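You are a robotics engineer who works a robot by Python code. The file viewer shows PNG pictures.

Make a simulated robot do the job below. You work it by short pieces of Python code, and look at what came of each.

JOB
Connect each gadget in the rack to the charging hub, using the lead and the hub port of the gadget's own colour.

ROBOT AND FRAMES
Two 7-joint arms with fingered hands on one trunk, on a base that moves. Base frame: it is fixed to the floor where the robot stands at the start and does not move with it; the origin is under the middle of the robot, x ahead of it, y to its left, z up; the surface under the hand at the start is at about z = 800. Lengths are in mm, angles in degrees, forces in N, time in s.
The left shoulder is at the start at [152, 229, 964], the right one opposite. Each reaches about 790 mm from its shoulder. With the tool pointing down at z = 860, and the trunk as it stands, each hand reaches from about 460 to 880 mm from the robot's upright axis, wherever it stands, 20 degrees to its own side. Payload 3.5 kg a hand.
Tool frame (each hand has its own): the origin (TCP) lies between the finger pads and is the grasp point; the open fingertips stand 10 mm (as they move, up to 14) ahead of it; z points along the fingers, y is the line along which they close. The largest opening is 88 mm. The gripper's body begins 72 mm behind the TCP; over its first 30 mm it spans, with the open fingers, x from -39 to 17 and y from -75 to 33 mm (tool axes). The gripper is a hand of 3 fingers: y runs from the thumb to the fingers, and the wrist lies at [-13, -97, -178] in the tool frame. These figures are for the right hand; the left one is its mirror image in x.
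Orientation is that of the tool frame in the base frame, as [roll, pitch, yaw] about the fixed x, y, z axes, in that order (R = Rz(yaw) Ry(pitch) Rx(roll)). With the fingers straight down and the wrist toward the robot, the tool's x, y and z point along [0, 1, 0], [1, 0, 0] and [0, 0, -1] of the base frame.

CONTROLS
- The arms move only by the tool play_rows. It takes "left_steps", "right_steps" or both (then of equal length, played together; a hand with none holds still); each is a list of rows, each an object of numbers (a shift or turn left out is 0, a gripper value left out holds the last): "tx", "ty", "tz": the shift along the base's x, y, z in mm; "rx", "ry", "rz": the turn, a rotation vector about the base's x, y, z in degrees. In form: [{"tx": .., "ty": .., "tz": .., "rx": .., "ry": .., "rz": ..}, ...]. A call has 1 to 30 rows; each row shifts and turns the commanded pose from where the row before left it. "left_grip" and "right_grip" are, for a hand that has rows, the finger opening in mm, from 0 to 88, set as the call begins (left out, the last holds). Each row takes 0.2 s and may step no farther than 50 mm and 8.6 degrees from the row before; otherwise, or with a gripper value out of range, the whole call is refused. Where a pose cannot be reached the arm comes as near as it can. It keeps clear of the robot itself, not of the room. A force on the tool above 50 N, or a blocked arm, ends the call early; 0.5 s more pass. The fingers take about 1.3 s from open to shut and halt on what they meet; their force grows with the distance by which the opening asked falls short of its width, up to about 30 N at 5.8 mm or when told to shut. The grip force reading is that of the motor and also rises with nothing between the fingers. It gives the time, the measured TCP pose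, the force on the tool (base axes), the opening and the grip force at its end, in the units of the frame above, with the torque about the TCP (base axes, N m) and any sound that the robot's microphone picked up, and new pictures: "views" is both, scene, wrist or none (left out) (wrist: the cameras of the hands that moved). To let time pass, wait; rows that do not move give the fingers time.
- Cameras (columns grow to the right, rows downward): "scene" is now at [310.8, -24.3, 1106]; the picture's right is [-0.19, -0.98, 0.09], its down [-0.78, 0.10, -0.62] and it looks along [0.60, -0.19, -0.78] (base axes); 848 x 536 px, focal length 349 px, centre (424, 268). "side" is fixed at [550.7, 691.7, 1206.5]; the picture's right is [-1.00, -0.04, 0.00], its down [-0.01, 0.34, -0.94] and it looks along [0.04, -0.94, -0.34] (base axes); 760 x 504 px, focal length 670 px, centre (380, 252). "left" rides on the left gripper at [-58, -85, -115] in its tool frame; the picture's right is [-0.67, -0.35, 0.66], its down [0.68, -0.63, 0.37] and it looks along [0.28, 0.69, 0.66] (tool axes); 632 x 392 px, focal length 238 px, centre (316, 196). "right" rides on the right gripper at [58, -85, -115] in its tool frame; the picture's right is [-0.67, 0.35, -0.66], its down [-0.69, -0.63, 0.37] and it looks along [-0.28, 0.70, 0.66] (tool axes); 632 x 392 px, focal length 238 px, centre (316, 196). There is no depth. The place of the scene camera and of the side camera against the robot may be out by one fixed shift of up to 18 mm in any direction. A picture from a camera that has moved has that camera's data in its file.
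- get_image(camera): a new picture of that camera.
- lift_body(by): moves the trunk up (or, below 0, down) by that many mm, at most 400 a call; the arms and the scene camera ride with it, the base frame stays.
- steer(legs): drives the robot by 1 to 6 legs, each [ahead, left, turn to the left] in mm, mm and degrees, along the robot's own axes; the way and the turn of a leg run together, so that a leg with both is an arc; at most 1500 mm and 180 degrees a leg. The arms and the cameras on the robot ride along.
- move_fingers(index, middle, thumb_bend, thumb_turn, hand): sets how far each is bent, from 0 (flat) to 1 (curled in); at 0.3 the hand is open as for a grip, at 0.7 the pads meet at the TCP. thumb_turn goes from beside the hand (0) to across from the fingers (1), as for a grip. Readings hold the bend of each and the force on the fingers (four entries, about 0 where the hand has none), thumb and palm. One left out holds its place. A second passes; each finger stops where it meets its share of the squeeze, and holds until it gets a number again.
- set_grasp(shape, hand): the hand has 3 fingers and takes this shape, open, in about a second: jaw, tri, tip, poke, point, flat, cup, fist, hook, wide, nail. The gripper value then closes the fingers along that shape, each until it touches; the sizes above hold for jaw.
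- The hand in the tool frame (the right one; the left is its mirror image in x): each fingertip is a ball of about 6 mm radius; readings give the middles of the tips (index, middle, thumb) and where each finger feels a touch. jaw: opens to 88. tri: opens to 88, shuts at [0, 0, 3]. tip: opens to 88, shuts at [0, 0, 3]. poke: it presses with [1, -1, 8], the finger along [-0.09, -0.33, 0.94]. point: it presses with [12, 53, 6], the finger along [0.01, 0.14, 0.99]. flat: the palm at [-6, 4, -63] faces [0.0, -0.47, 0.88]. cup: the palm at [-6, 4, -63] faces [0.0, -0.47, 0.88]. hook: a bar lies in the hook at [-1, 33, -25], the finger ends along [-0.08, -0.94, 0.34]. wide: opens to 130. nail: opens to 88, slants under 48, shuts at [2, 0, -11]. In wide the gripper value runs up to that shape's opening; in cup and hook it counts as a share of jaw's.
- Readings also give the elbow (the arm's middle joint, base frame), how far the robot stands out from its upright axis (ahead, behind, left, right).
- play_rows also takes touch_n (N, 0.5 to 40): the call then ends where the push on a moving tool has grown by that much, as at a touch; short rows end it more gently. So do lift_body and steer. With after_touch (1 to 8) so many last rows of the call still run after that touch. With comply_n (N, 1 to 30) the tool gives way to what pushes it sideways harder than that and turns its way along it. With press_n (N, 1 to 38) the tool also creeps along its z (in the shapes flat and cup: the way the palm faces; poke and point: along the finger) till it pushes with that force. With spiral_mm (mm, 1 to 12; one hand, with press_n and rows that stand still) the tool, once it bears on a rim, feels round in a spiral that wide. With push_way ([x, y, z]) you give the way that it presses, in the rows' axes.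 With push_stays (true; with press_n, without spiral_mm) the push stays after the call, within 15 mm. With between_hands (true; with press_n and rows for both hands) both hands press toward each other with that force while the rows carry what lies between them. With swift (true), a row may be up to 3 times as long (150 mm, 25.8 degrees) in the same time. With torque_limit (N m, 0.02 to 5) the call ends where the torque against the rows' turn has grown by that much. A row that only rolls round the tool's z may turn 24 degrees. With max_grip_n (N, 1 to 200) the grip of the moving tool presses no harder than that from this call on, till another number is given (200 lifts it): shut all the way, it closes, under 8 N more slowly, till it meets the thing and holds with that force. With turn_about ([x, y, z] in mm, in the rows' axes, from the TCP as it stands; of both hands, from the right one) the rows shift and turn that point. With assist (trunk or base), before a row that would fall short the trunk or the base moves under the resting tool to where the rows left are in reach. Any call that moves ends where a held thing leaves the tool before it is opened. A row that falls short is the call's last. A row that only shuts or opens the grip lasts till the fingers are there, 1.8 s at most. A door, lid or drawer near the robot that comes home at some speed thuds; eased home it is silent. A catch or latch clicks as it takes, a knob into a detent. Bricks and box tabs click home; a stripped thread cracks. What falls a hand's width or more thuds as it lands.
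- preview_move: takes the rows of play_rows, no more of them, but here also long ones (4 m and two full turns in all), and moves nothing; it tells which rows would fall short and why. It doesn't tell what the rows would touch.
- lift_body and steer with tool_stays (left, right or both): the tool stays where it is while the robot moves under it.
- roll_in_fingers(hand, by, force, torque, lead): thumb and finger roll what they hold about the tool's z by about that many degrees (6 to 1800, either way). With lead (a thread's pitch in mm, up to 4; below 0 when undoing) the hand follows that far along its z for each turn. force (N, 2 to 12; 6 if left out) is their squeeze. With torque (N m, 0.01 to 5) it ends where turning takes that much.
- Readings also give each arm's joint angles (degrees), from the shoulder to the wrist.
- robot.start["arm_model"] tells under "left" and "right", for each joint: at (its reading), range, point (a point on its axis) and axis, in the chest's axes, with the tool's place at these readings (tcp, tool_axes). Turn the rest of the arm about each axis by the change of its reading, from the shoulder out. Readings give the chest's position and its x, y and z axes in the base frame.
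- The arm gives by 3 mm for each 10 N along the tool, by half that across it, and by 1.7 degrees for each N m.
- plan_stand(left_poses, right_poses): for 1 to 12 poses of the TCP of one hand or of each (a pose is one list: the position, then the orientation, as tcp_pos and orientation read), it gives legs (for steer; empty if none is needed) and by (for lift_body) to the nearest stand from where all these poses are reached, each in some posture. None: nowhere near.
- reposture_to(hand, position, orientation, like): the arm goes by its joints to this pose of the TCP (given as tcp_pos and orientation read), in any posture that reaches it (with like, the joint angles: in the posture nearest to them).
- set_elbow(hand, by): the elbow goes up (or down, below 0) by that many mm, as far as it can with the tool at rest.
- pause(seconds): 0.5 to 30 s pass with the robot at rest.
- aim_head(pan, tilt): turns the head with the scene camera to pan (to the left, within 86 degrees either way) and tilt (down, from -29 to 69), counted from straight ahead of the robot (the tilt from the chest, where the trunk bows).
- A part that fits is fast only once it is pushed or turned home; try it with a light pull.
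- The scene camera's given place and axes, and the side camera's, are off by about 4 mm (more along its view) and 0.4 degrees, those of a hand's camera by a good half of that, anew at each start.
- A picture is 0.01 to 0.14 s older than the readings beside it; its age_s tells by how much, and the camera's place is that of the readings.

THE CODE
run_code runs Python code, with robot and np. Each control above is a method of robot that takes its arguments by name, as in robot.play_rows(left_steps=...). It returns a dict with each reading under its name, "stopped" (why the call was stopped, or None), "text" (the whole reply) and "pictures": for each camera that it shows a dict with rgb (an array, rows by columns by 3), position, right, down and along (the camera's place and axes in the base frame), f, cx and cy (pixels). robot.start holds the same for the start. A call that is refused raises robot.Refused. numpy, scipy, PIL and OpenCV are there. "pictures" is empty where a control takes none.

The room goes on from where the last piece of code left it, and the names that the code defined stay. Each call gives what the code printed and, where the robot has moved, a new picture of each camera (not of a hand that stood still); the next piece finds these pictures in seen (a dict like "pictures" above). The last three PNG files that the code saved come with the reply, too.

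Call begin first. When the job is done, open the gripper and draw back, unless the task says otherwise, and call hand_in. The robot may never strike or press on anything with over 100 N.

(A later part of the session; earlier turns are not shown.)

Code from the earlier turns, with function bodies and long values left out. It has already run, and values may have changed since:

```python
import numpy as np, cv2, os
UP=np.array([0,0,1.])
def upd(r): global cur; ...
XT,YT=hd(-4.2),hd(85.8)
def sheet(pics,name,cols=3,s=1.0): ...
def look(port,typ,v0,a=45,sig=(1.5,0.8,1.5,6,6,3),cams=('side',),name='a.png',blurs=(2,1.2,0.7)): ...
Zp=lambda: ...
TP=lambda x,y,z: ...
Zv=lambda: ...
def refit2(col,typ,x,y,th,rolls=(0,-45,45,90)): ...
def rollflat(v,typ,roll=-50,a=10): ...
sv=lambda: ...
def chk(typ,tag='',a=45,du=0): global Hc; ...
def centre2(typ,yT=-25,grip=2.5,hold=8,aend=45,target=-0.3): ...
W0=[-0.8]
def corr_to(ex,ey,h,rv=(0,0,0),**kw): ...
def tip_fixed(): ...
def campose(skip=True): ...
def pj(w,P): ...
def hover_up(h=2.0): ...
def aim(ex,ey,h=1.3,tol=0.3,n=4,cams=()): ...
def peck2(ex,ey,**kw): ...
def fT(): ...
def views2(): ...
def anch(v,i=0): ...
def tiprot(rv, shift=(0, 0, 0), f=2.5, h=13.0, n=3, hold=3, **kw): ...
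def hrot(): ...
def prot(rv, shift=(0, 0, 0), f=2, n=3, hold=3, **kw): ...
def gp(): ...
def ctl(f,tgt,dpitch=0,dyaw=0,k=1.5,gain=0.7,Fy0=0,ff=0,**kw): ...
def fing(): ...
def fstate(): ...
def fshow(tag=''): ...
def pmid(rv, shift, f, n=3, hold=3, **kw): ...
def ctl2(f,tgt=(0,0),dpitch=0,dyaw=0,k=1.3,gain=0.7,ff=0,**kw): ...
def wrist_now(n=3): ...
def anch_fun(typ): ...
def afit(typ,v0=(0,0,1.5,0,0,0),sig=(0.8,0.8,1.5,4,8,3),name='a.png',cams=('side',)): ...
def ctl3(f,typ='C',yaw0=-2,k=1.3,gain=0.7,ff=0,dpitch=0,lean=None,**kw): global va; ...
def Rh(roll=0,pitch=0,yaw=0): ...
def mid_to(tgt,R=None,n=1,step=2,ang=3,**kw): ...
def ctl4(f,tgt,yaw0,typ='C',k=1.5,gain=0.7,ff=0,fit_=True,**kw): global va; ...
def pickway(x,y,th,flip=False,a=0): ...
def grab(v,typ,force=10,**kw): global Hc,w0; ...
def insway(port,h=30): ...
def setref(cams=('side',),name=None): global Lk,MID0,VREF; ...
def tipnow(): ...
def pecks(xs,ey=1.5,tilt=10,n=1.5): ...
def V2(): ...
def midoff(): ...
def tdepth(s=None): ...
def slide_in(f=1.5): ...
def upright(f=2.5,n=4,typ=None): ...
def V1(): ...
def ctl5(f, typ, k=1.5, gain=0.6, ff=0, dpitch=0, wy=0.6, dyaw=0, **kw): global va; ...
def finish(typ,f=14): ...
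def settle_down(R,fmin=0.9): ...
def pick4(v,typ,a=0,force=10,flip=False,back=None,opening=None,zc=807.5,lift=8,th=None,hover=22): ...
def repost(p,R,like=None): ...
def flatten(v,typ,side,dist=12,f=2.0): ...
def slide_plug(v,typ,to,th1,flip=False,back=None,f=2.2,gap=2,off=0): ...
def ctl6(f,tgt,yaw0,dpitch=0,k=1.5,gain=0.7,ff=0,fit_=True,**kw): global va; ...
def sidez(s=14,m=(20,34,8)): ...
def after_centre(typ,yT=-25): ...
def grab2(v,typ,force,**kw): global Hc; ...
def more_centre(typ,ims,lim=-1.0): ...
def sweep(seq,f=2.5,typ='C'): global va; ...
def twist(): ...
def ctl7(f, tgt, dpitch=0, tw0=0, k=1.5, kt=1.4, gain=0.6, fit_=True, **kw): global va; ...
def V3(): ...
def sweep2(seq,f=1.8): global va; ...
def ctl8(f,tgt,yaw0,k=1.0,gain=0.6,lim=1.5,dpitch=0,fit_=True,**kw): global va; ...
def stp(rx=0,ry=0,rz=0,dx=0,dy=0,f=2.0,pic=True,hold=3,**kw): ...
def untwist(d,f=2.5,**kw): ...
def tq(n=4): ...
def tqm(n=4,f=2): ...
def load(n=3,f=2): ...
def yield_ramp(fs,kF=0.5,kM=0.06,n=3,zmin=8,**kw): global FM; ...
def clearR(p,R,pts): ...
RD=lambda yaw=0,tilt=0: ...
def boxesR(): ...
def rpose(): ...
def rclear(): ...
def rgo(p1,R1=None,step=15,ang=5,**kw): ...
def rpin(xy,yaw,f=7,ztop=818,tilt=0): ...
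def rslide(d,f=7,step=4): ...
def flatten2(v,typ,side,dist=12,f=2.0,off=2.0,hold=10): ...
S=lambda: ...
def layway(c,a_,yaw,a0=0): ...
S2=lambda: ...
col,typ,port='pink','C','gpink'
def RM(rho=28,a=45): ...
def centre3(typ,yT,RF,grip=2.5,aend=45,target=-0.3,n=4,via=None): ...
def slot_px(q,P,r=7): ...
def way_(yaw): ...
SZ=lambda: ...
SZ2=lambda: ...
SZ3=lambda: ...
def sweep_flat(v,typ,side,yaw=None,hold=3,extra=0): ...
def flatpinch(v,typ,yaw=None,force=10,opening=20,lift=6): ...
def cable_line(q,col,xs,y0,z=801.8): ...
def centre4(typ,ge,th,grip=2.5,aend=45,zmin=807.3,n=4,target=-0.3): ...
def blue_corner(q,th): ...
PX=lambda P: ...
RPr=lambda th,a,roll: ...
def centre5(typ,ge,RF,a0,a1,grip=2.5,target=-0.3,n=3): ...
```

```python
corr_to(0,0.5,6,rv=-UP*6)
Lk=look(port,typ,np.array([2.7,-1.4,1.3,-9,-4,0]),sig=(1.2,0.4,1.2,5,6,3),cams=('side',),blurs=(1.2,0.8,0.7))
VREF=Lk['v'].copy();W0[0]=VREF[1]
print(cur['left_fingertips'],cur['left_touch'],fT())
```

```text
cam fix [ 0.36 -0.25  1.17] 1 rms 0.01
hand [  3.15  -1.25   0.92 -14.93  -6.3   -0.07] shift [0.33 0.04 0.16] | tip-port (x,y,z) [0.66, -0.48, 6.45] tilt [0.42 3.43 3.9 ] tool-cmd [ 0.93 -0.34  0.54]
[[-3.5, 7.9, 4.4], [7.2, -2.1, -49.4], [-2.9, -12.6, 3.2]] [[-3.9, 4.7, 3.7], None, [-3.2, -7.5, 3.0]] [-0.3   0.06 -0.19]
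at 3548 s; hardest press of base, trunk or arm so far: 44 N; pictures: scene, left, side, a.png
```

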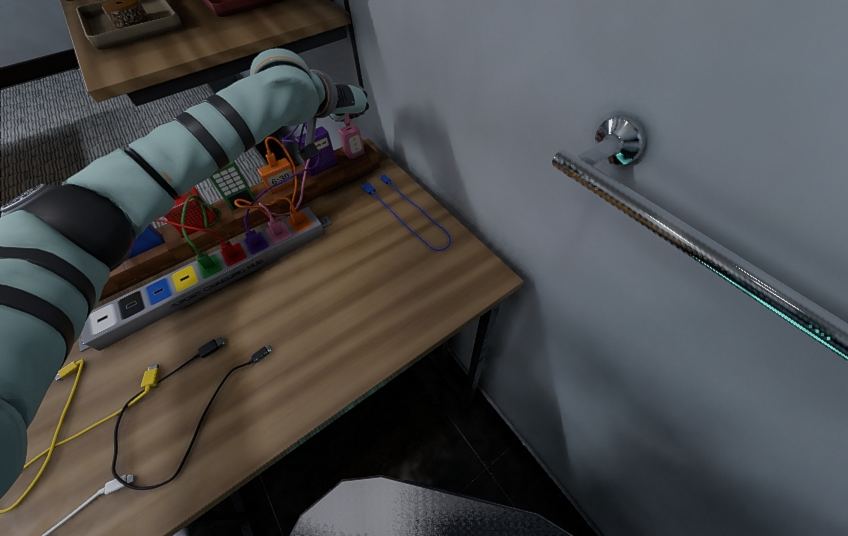

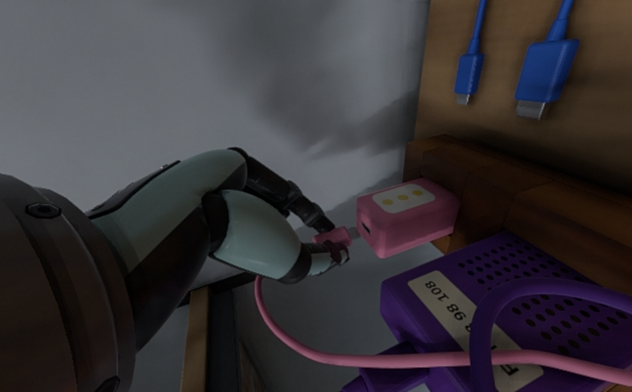

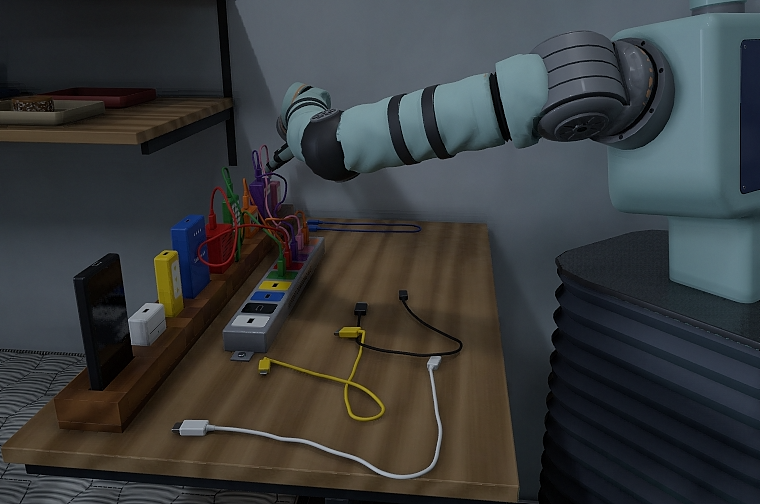

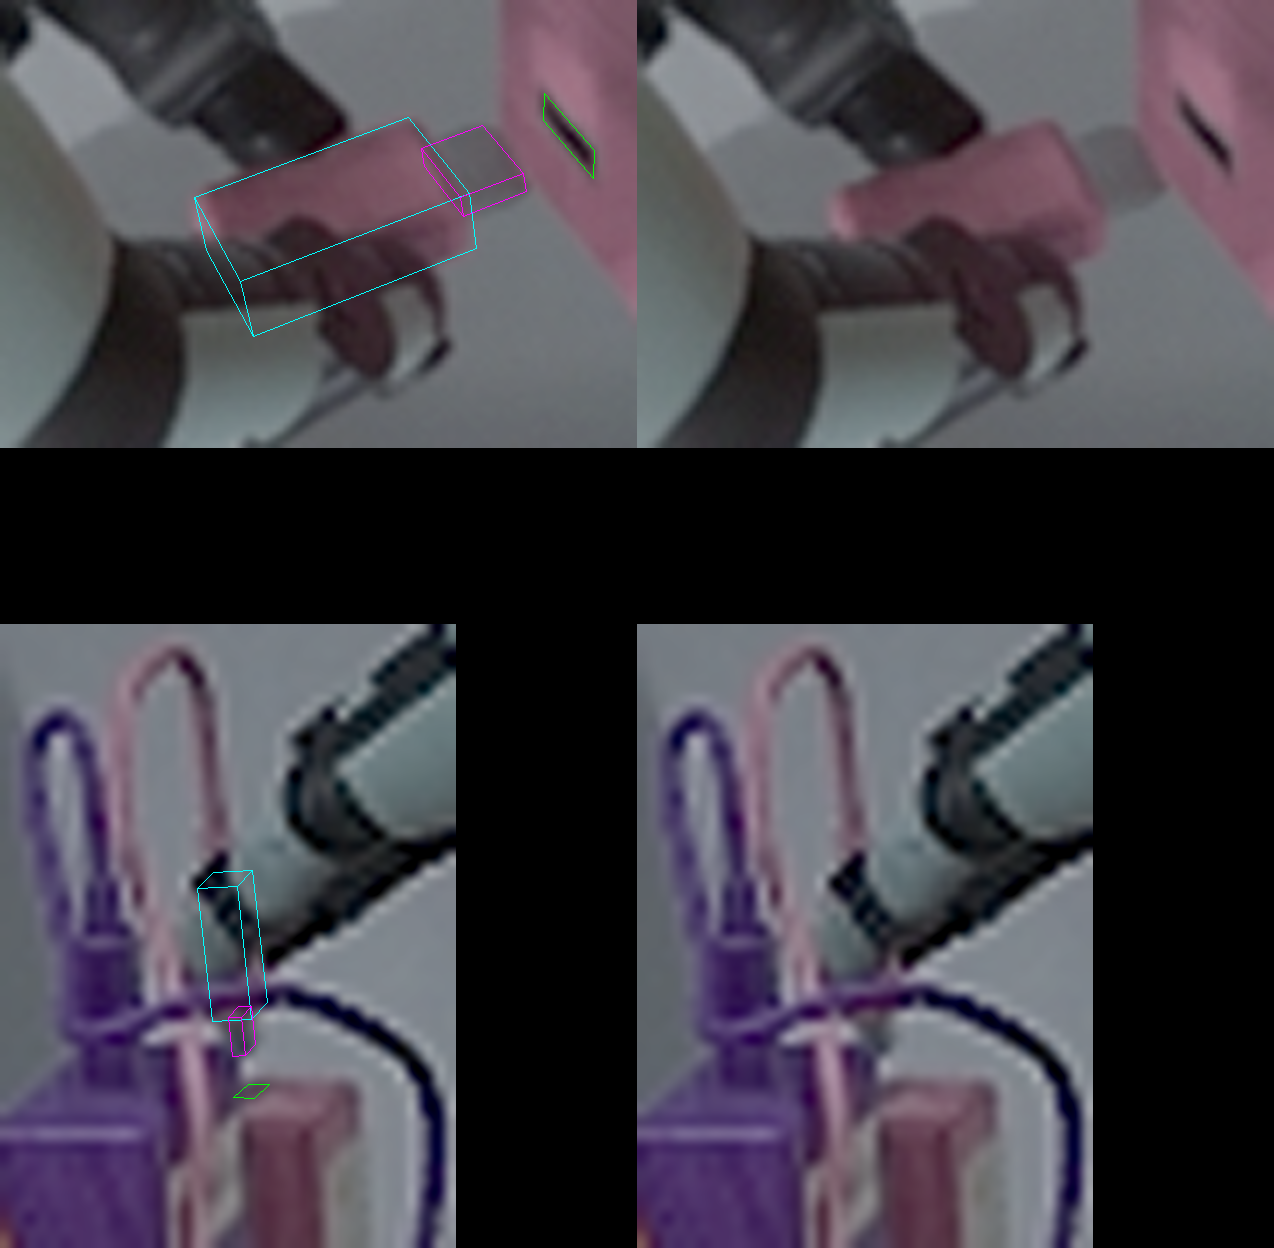

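```python
corr_to(0.3,1.5,4,rv=XT*(10-Lk['ang'][0])-YT*2)
Lk=look(port,typ,VREF,sig=(0.8,0.4,0.8,4,4,3),cams=(),blurs=(1.2,0.8,0.7),name='b.png')
print(tipnow(),Lk['ang'])
```

```text
cam fix [ 0.6   0.7  -0.26] 1 rms 0.0
hand [  3.31  -1.09   1.5  -22.35  -9.25  -1.31] shift [0. 0. 0.] | tip-port (x,y,z) [-0.87, 3.2, 2.56] tilt [10.88  2.22 11.72] tool-cmd [ 1.2   1.17 -0.76]
[1.02 2.56 2.14] [9.57 0.11 4.  ]
at 3549 s; hardest press of base, trunk or arm so far: 44 N; pictures: scene, left, side, b.png
```

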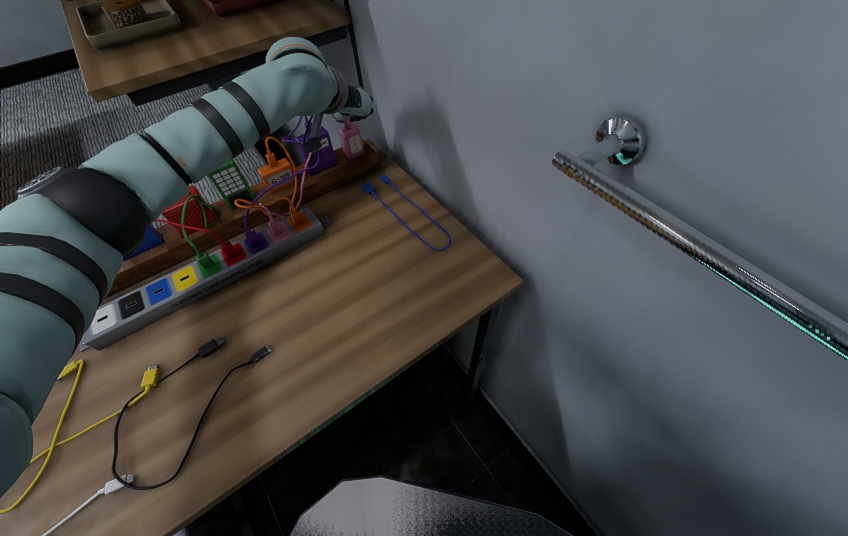

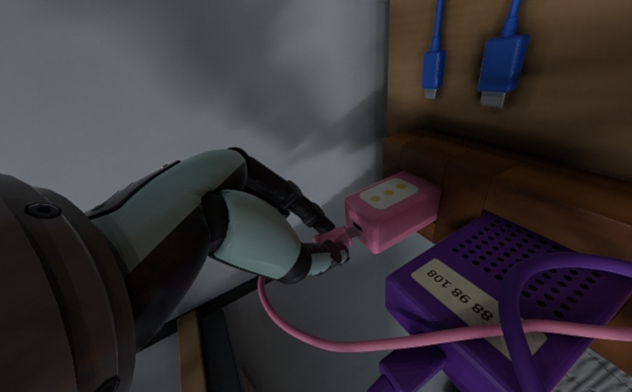

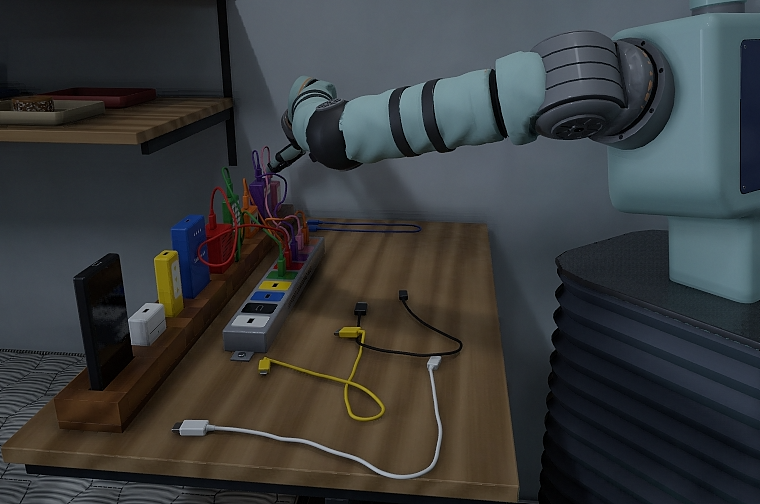

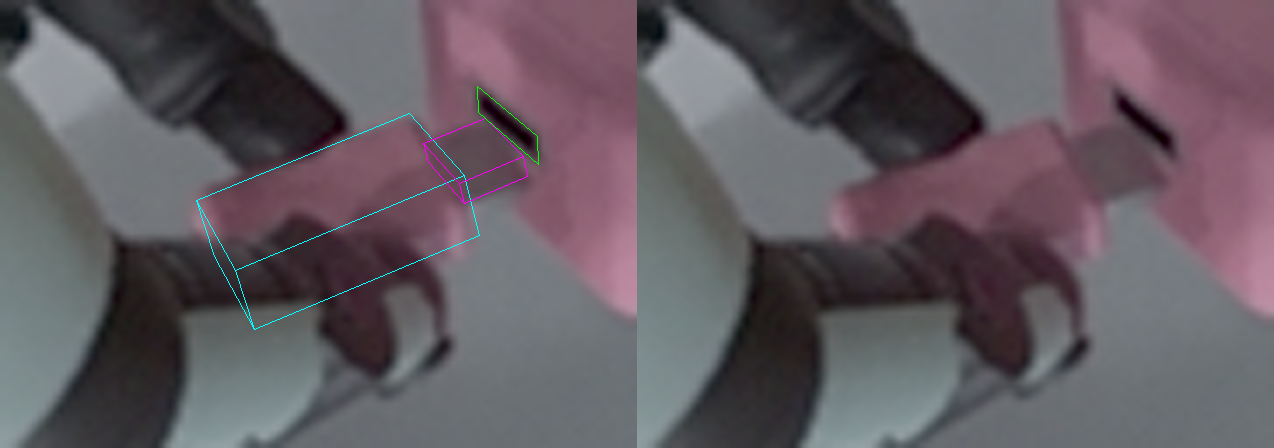

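```python
VREF=np.array([3.0,-1.3,1.1,-11,-5,0]);ims=[]
print(tipnow())
ok=pecks([0.3,0.9,-0.3,1.5,-0.9],ey=1.3);print(ok)
sheet(ims,'a.png',3)
```

```text
[1.23 2.63 2.28]
peck 0.3 air [0.3 0.9 2.8] down [-1.1  0.4  0.6] corner -0.2 F [-0.2  0.1  0.7]
peck 0.9 air [0.8 2.5 1.7] down [ 1.1  2.4 -0.6] corner -1.3 F [-0.  -0.1  0. ]
True
at 3560 s; hardest press of base, trunk or arm so far: 44 N; pictures: scene, left, side, a.png
```

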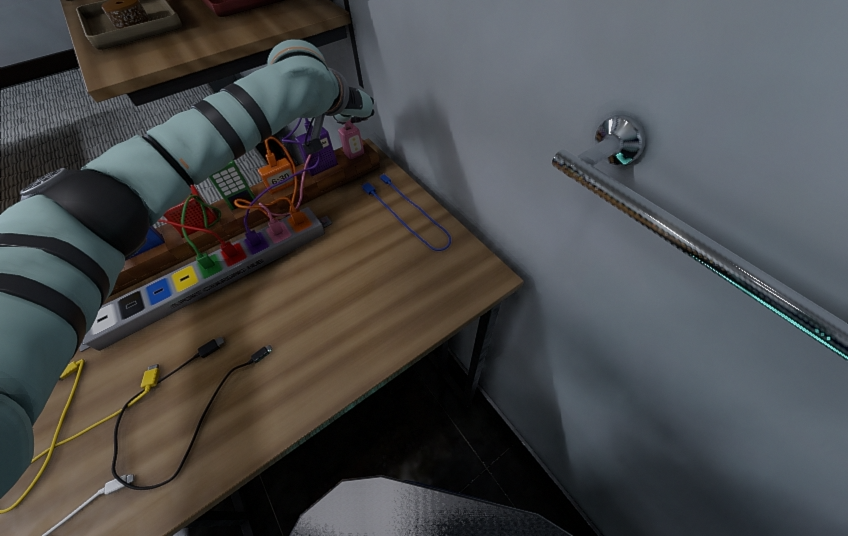

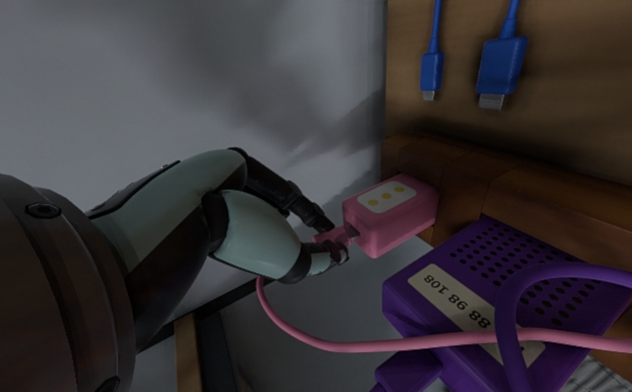

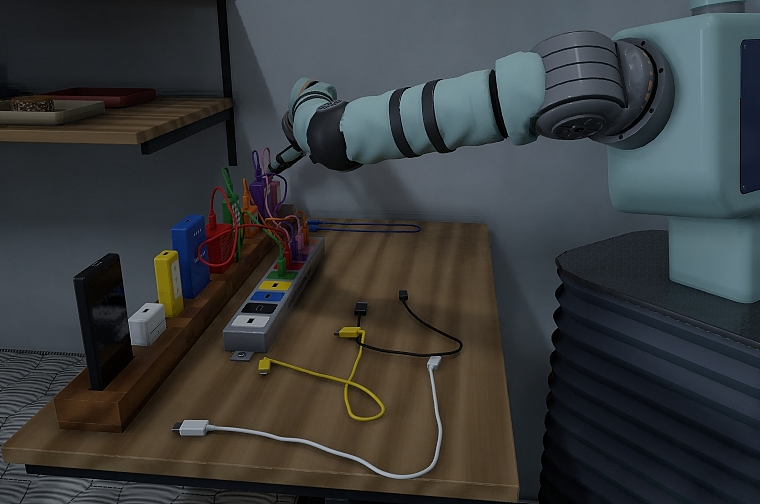

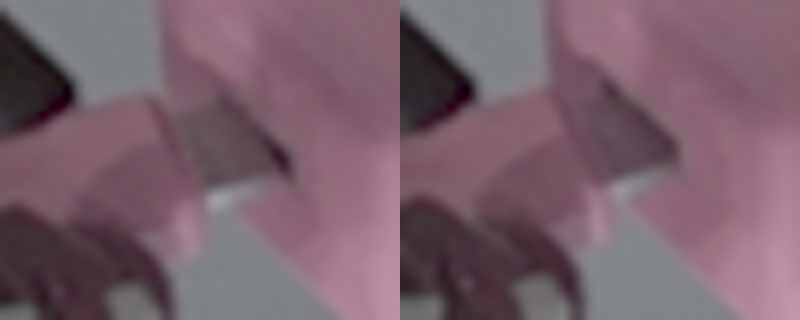

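```python
ims=[];MO=midoff();print(MO)
slide_in();upright()
va=afit(typ,v0=(0,0,2,0,0,0),cams=())
sheet(ims,'b.png',4)
```

```text
[-0.37  0.68 17.33]
slide e [ 0.6  1.2 -0.4] F [ 0.4 -0.5  1.5]
slide e [ 0.3  1.1 -1.8] F [-0.2 -0.   1.3]
slide e [ 0.7 -0.  -1.6] F [-0.   0.2  0.7]
slide e [-0.2 -0.4 -1.6] F [0.  0.2 2.1]
slide e [ 1.4 -1.7 -1.5] F [0.  0.9 1.7]
up depth 2.0 mid [-1.  -2.3 15.3] line y-9 r11 gz 17.9 F [0.2 0.7 2.6] hand [ 6. -4. -8.] ff 10.9  
up depth 2.1 mid [-0.5 -2.1 15.2] line y-7 r5 gz 18.3 F [0.4 0.7 3.2] hand [  3.  -5. -11.] ff 10.4  
up depth 1.1 mid [-1.1 -0.6 16.2] line y-11 r4 gz 19.4 F [-0.   0.2  2.5] hand [  1.  -5. -14.] ff 11.0  
up depth 1.4 mid [ 0.1  0.2 15.9] line y-8 r4 gz 18.9 F [-0.  -0.2  2.7] hand [  0.  -5. -11.] ff 11.8  
afit port [-1.1  0.6] depth 0.5 tilt [0.1 1.5 6.8] sd [0.3 0.3 0.1 1.2 1.2 1.1]
at 3571 s; hardest press of base, trunk or arm so far: 44 N; pictures: scene, left, side, a.png, b.png
```

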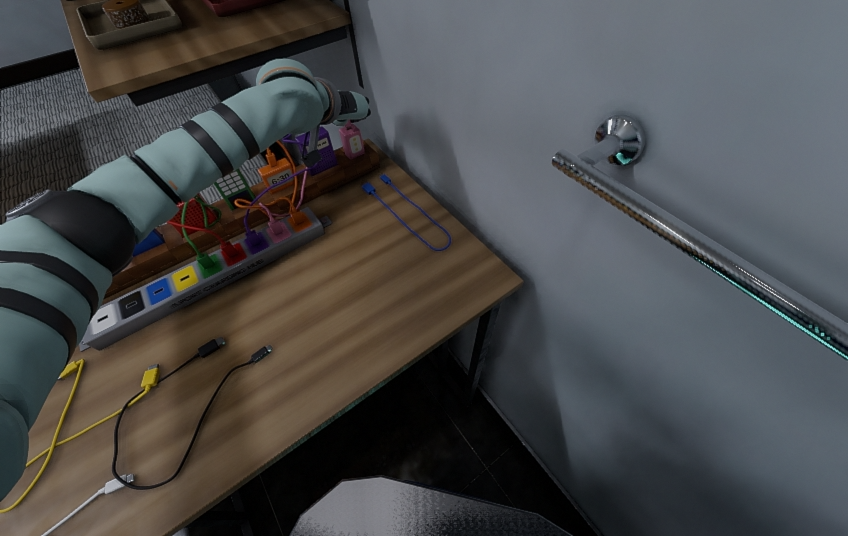

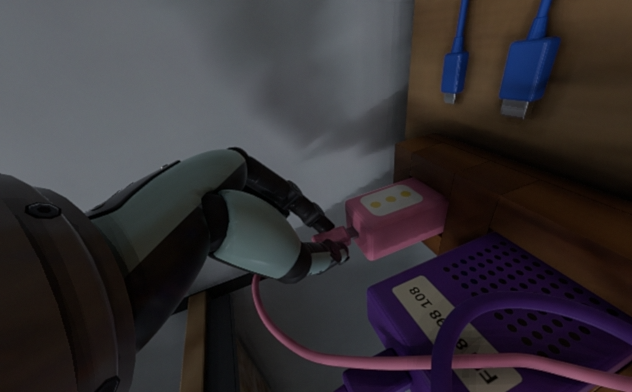

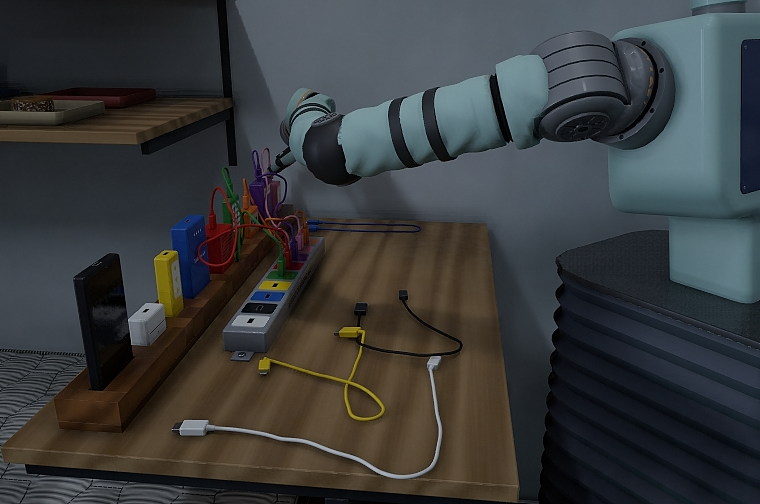

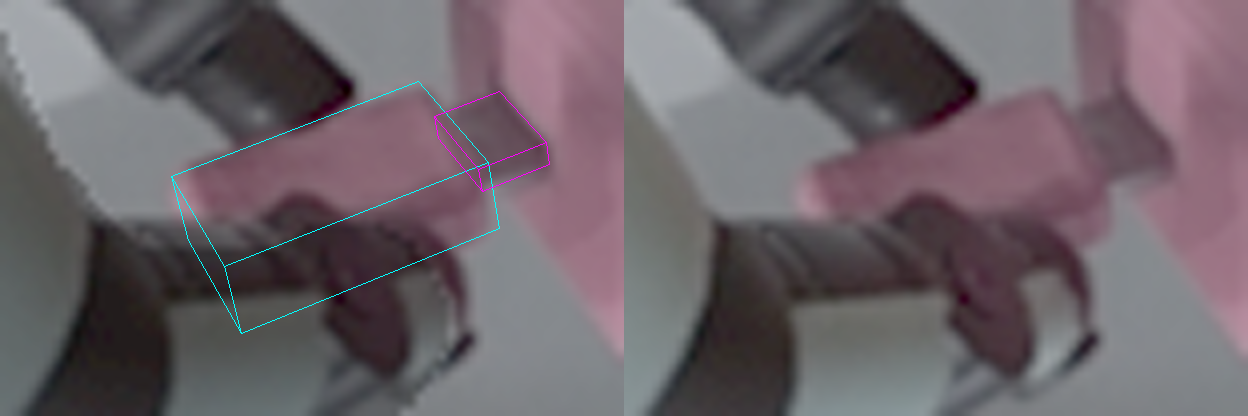

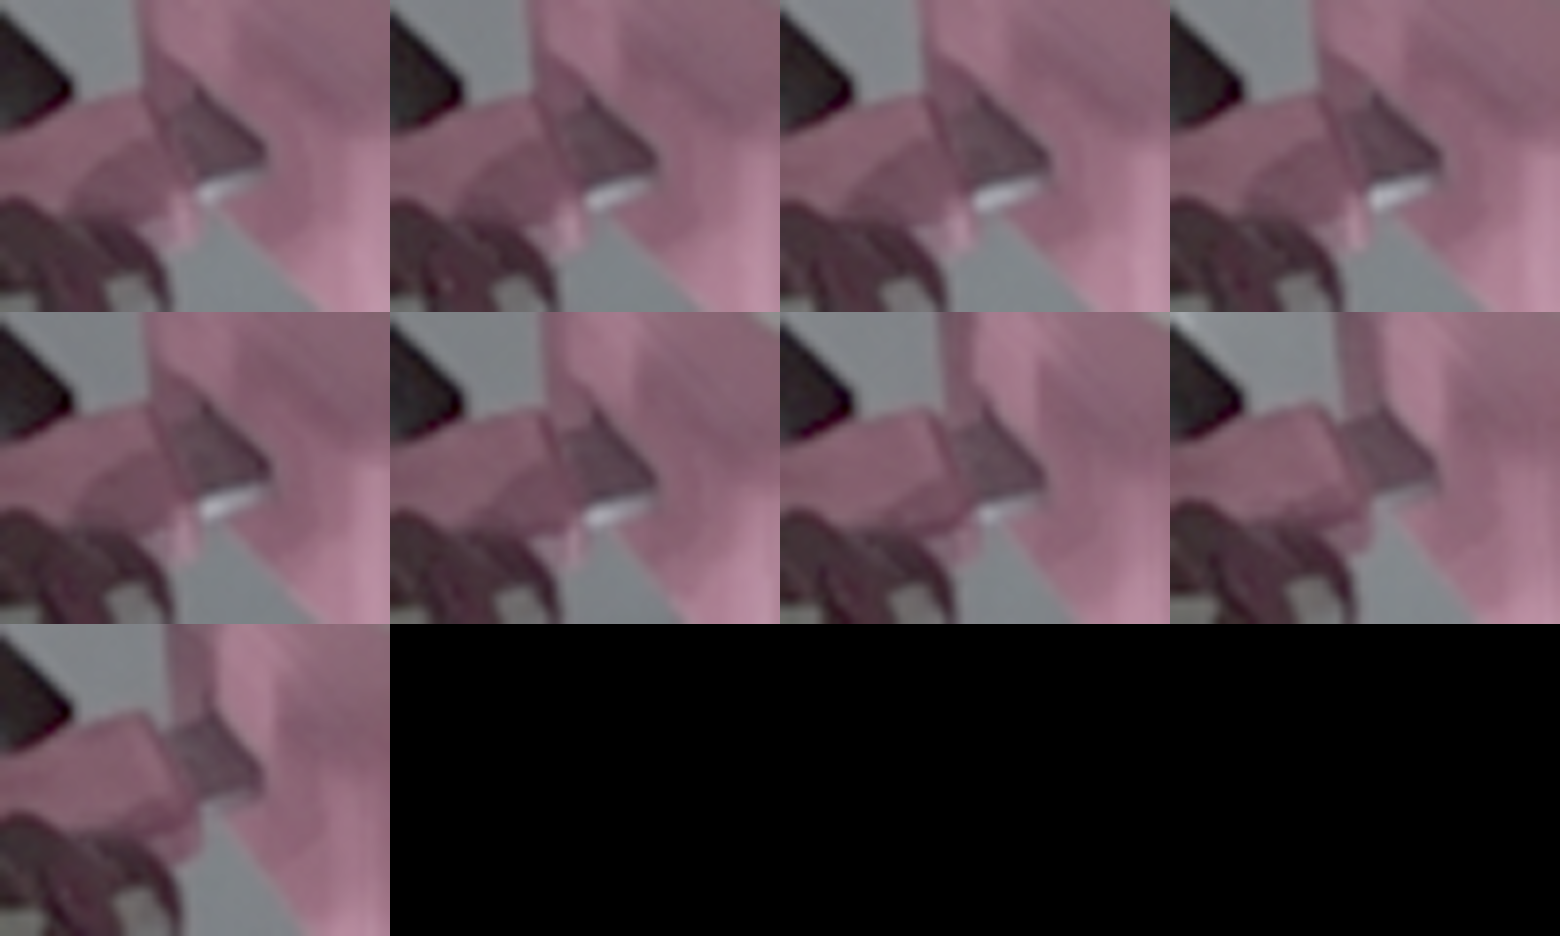

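```python
ims=[]
for dy in (-4,-4,8,4,4,-4):
    F=fT();pmid(UP*dy+XT*float(np.clip(1.2*F[1],-2,2)),[0,0,0],3.2);fshow('yaw %d depth %.1f'%(dy,tdepth()));ims.extend(V2())
sheet(ims,'b.png',3)
```

```text
yaw -4 depth 1.1 mid [-0.1  0.9 16.2] line y-12 r4 gz 19.2 F [-0.5 -0.3  3. ] hand [ -0.  -5. -15.] ff 11.8  
yaw -4 depth 1.3 mid [-0.3 -0.6 16. ] line y-16 r4 gz 19.1 F [ 0.  -0.2  2.8] hand [ -1.  -5. -19.] ff 11.9  
yaw 8 depth 1.1 mid [ 0.9  0.7 16.2] line y-11 r7 gz 18.7 F [-0.3 -0.3  2.6] hand [ -0.  -5. -11.] ff 11.6  
yaw 4 depth 1.4 mid [ 0.8  0.8 16. ] line y-7 r6 gz 18.5 F [-0.1 -0.1  3.2] hand [-1. -5. -7.] ff 11.2  
yaw 4 depth 1.4 mid [ 0.4  0.  15.9] line y-3 r6 gz 18.4 F [ 0.  -0.4  3. ] hand [-1. -5. -3.] ff 11.4  
yaw -4 depth 1.6 mid [-0.1  0.7 15.8] line y-7 r6 gz 18.3 F [0.1 0.1 3.4] hand [-1. -5. -7.] ff 11.4
at 3580 s; hardest press of base, trunk or arm so far: 44 N; pictures: scene, left, side, b.png
```

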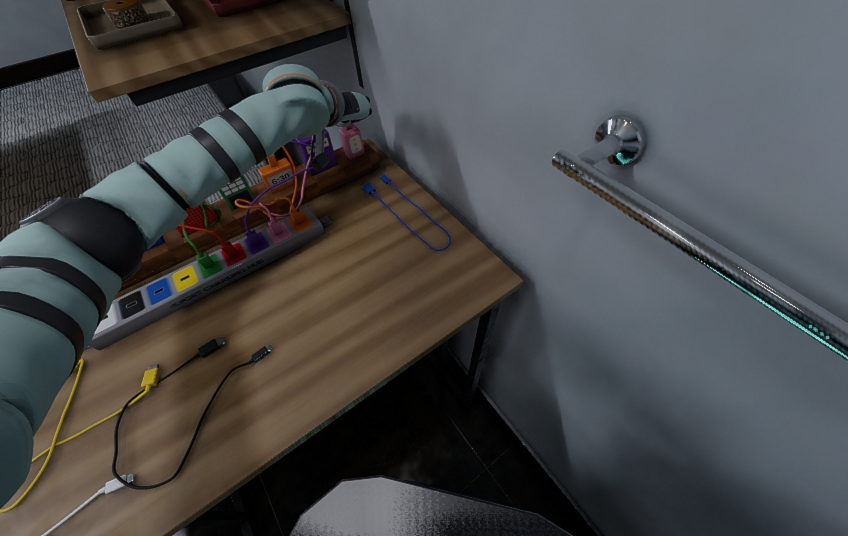

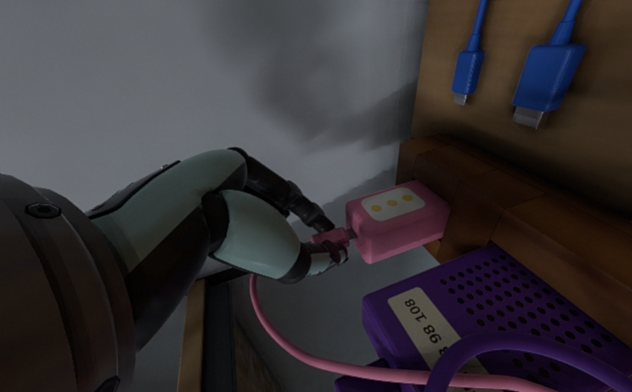

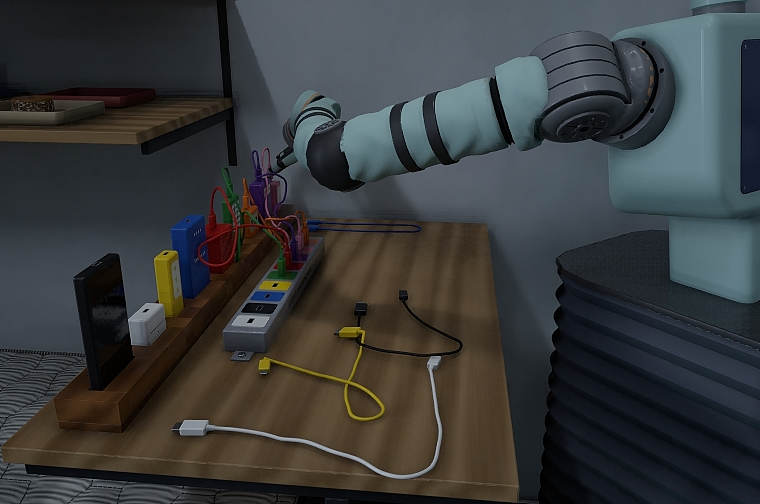

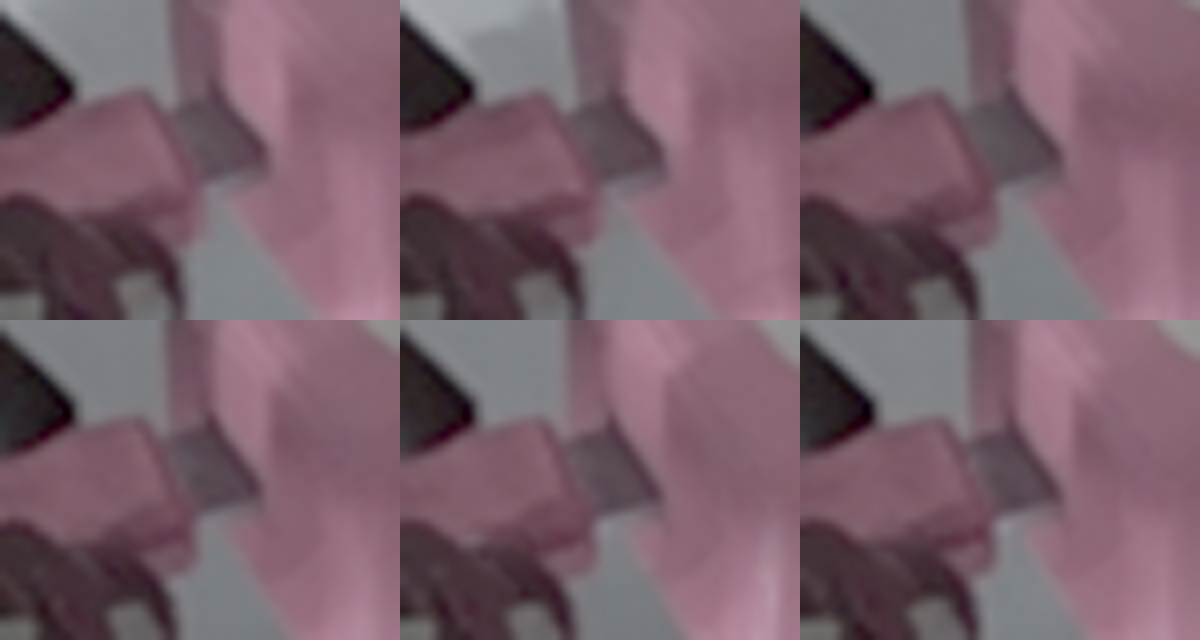

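```python
ims=[]
va=afit(typ,v0=(0,0,1.5,0,0,0),cams=(),sig=(0.6,0.6,1.5,4,5,3))
for f in (4.5,6,7.5):
    if ctl8(f,(-0.2,0.5),-7,fit_=False): break
    print('depth',tdepth())
sheet(ims,'b.png',3)
```

```text
afit port [-0.9  0.7] depth 0.6 tilt [0.8 0.6 9.3] sd [0.3 0.3 0.2 1.1 1.1 1.1]
f4.5 tw 1.7 mid [-0.5  0.8 15.5] line y-7 r6 gz 18.0 F [0.5 0.1 3.8] hand [-1. -5. -7.] ff 11.6  
depth 1.8
f6.0 tw 1.7 mid [-0.8 -0.  14.5] line y-7 r6 gz 17.0 F [-0.1 -0.5  5.6] hand [-1. -5. -7.] ff 11.9  
depth 2.8
f7.5 tw 2.1 mid [-0.1 -0.  14.5] line y-9 r6 gz 17.1 F [-0.1 -0.4  6.8] hand [-1. -5. -7.] ff 12.4  
depth 2.8
at 3584 s; hardest press of base, trunk or arm so far: 44 N; pictures: scene, side, a.png, b.png
```

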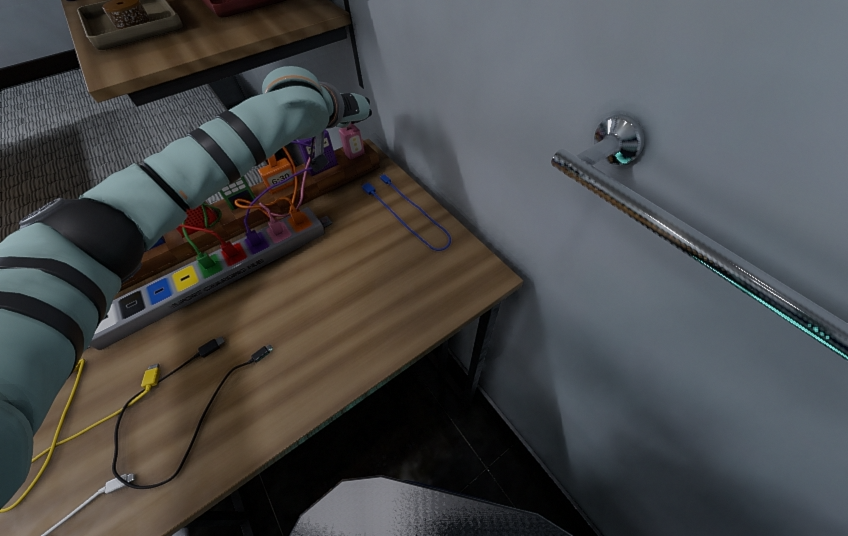

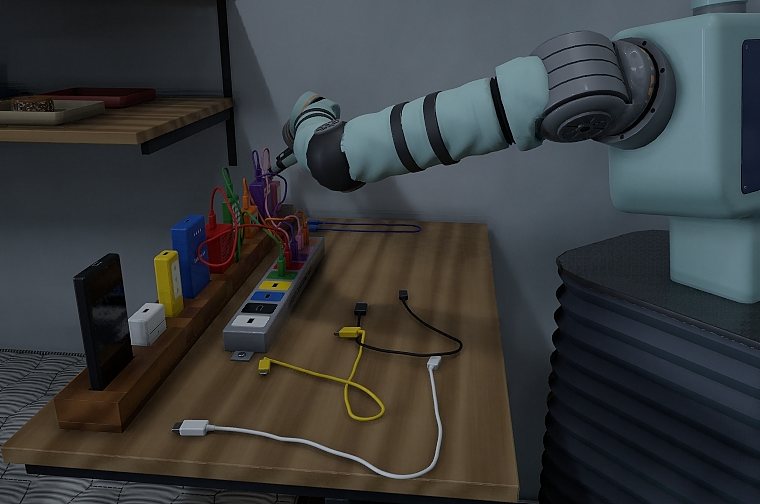

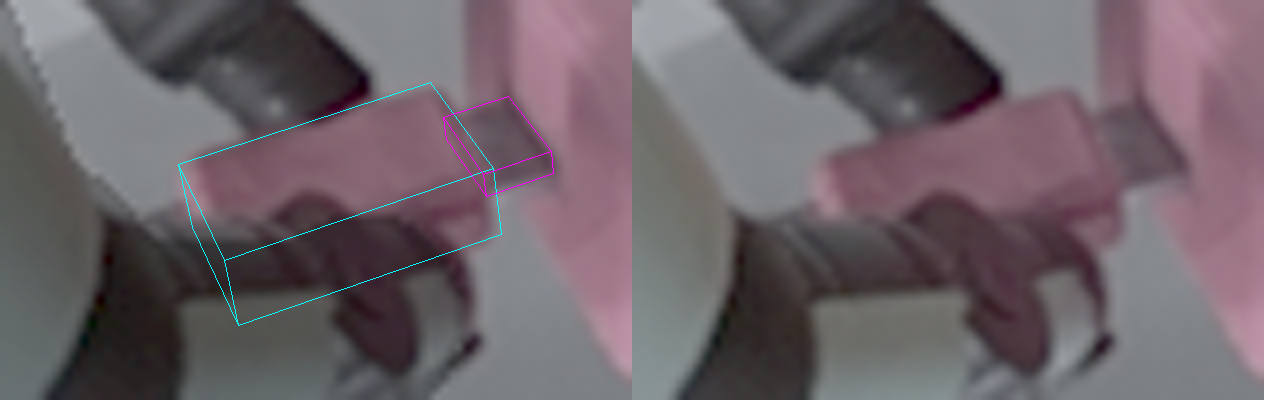

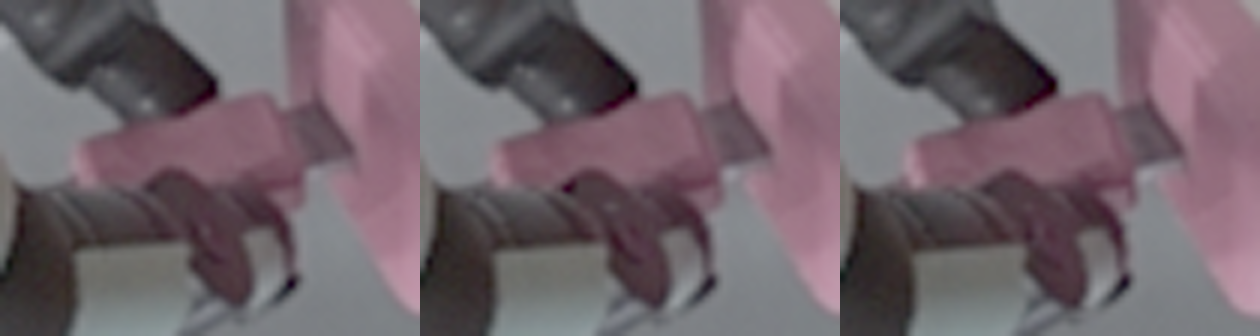

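```python
ims=[]
for i in range(5):
    if ctl8(4.5,(-0.5,0.3),-7,dpitch=4,fit_=False): break
    print('depth',tdepth(),cur['left_fingertips'][0],cur['left_fingertips'][2])
va=afit(typ,v0=(0,0,2,0,0,0),cams=('side',),sig=(0.6,0.6,1.5,4,5,3))
sheet(ims,'b.png',3)
```

```text
f4.5 tw 0.3 mid [-1.1  0.  13.9] line y-3 r2 gz 16.9 F [ 0.6 -0.5  5.4] hand [-2. -1. -7.] ff 11.8  
depth 3.4 [-3.9, 8.9, 4.1] [-3.6, -10.9, 2.4]
f4.5 tw 0.3 mid [ 0.1  0.6 13.7] line y-6 r2 gz 16.5 F [1.  0.5 4. ] hand [-3.  3. -9.] ff 11.7  
depth 3.6 [-3.9, 8.9, 4.1] [-3.6, -10.9, 2.4]
f4.5 tw -0.5 mid [-0.1  1.1 13.3] line y-4 r0 gz 15.6 F [1.2 0.2 4.6] hand [-2.  7. -9.] ff 11.2  
depth 4.0 [-3.1, 7.9, 4.1] [-3.6, -10.9, 2.4]
f4.5 tw -0.5 mid [-0.7  0.2 13.9] line y-5 r0 gz 16.1 F [1.2 0.2 4.8] hand [ -2.  11. -10.] ff 11.1  
depth 3.4 [-3.1, 7.9, 4.1] [-3.6, -10.9, 2.4]
f4.5 tw -0.5 mid [-0.  -0.2 14.9] line y-6 r0 gz 16.9 F [1.5 0.5 4.8] hand [ -2.  15. -10.] ff 10.9  
depth 2.4 [-3.1, 7.9, 4.1] [-3.6, -10.9, 2.4]
afit port [-1.  -0.1] depth 0.8 tilt [1.9 7.4 1. ] sd [0.2 0.2 0.2 1.7 1.5 0.9]
at 3591 s; hardest press of base, trunk or arm so far: 44 N; pictures: scene, left, side, a.png, b.png
```

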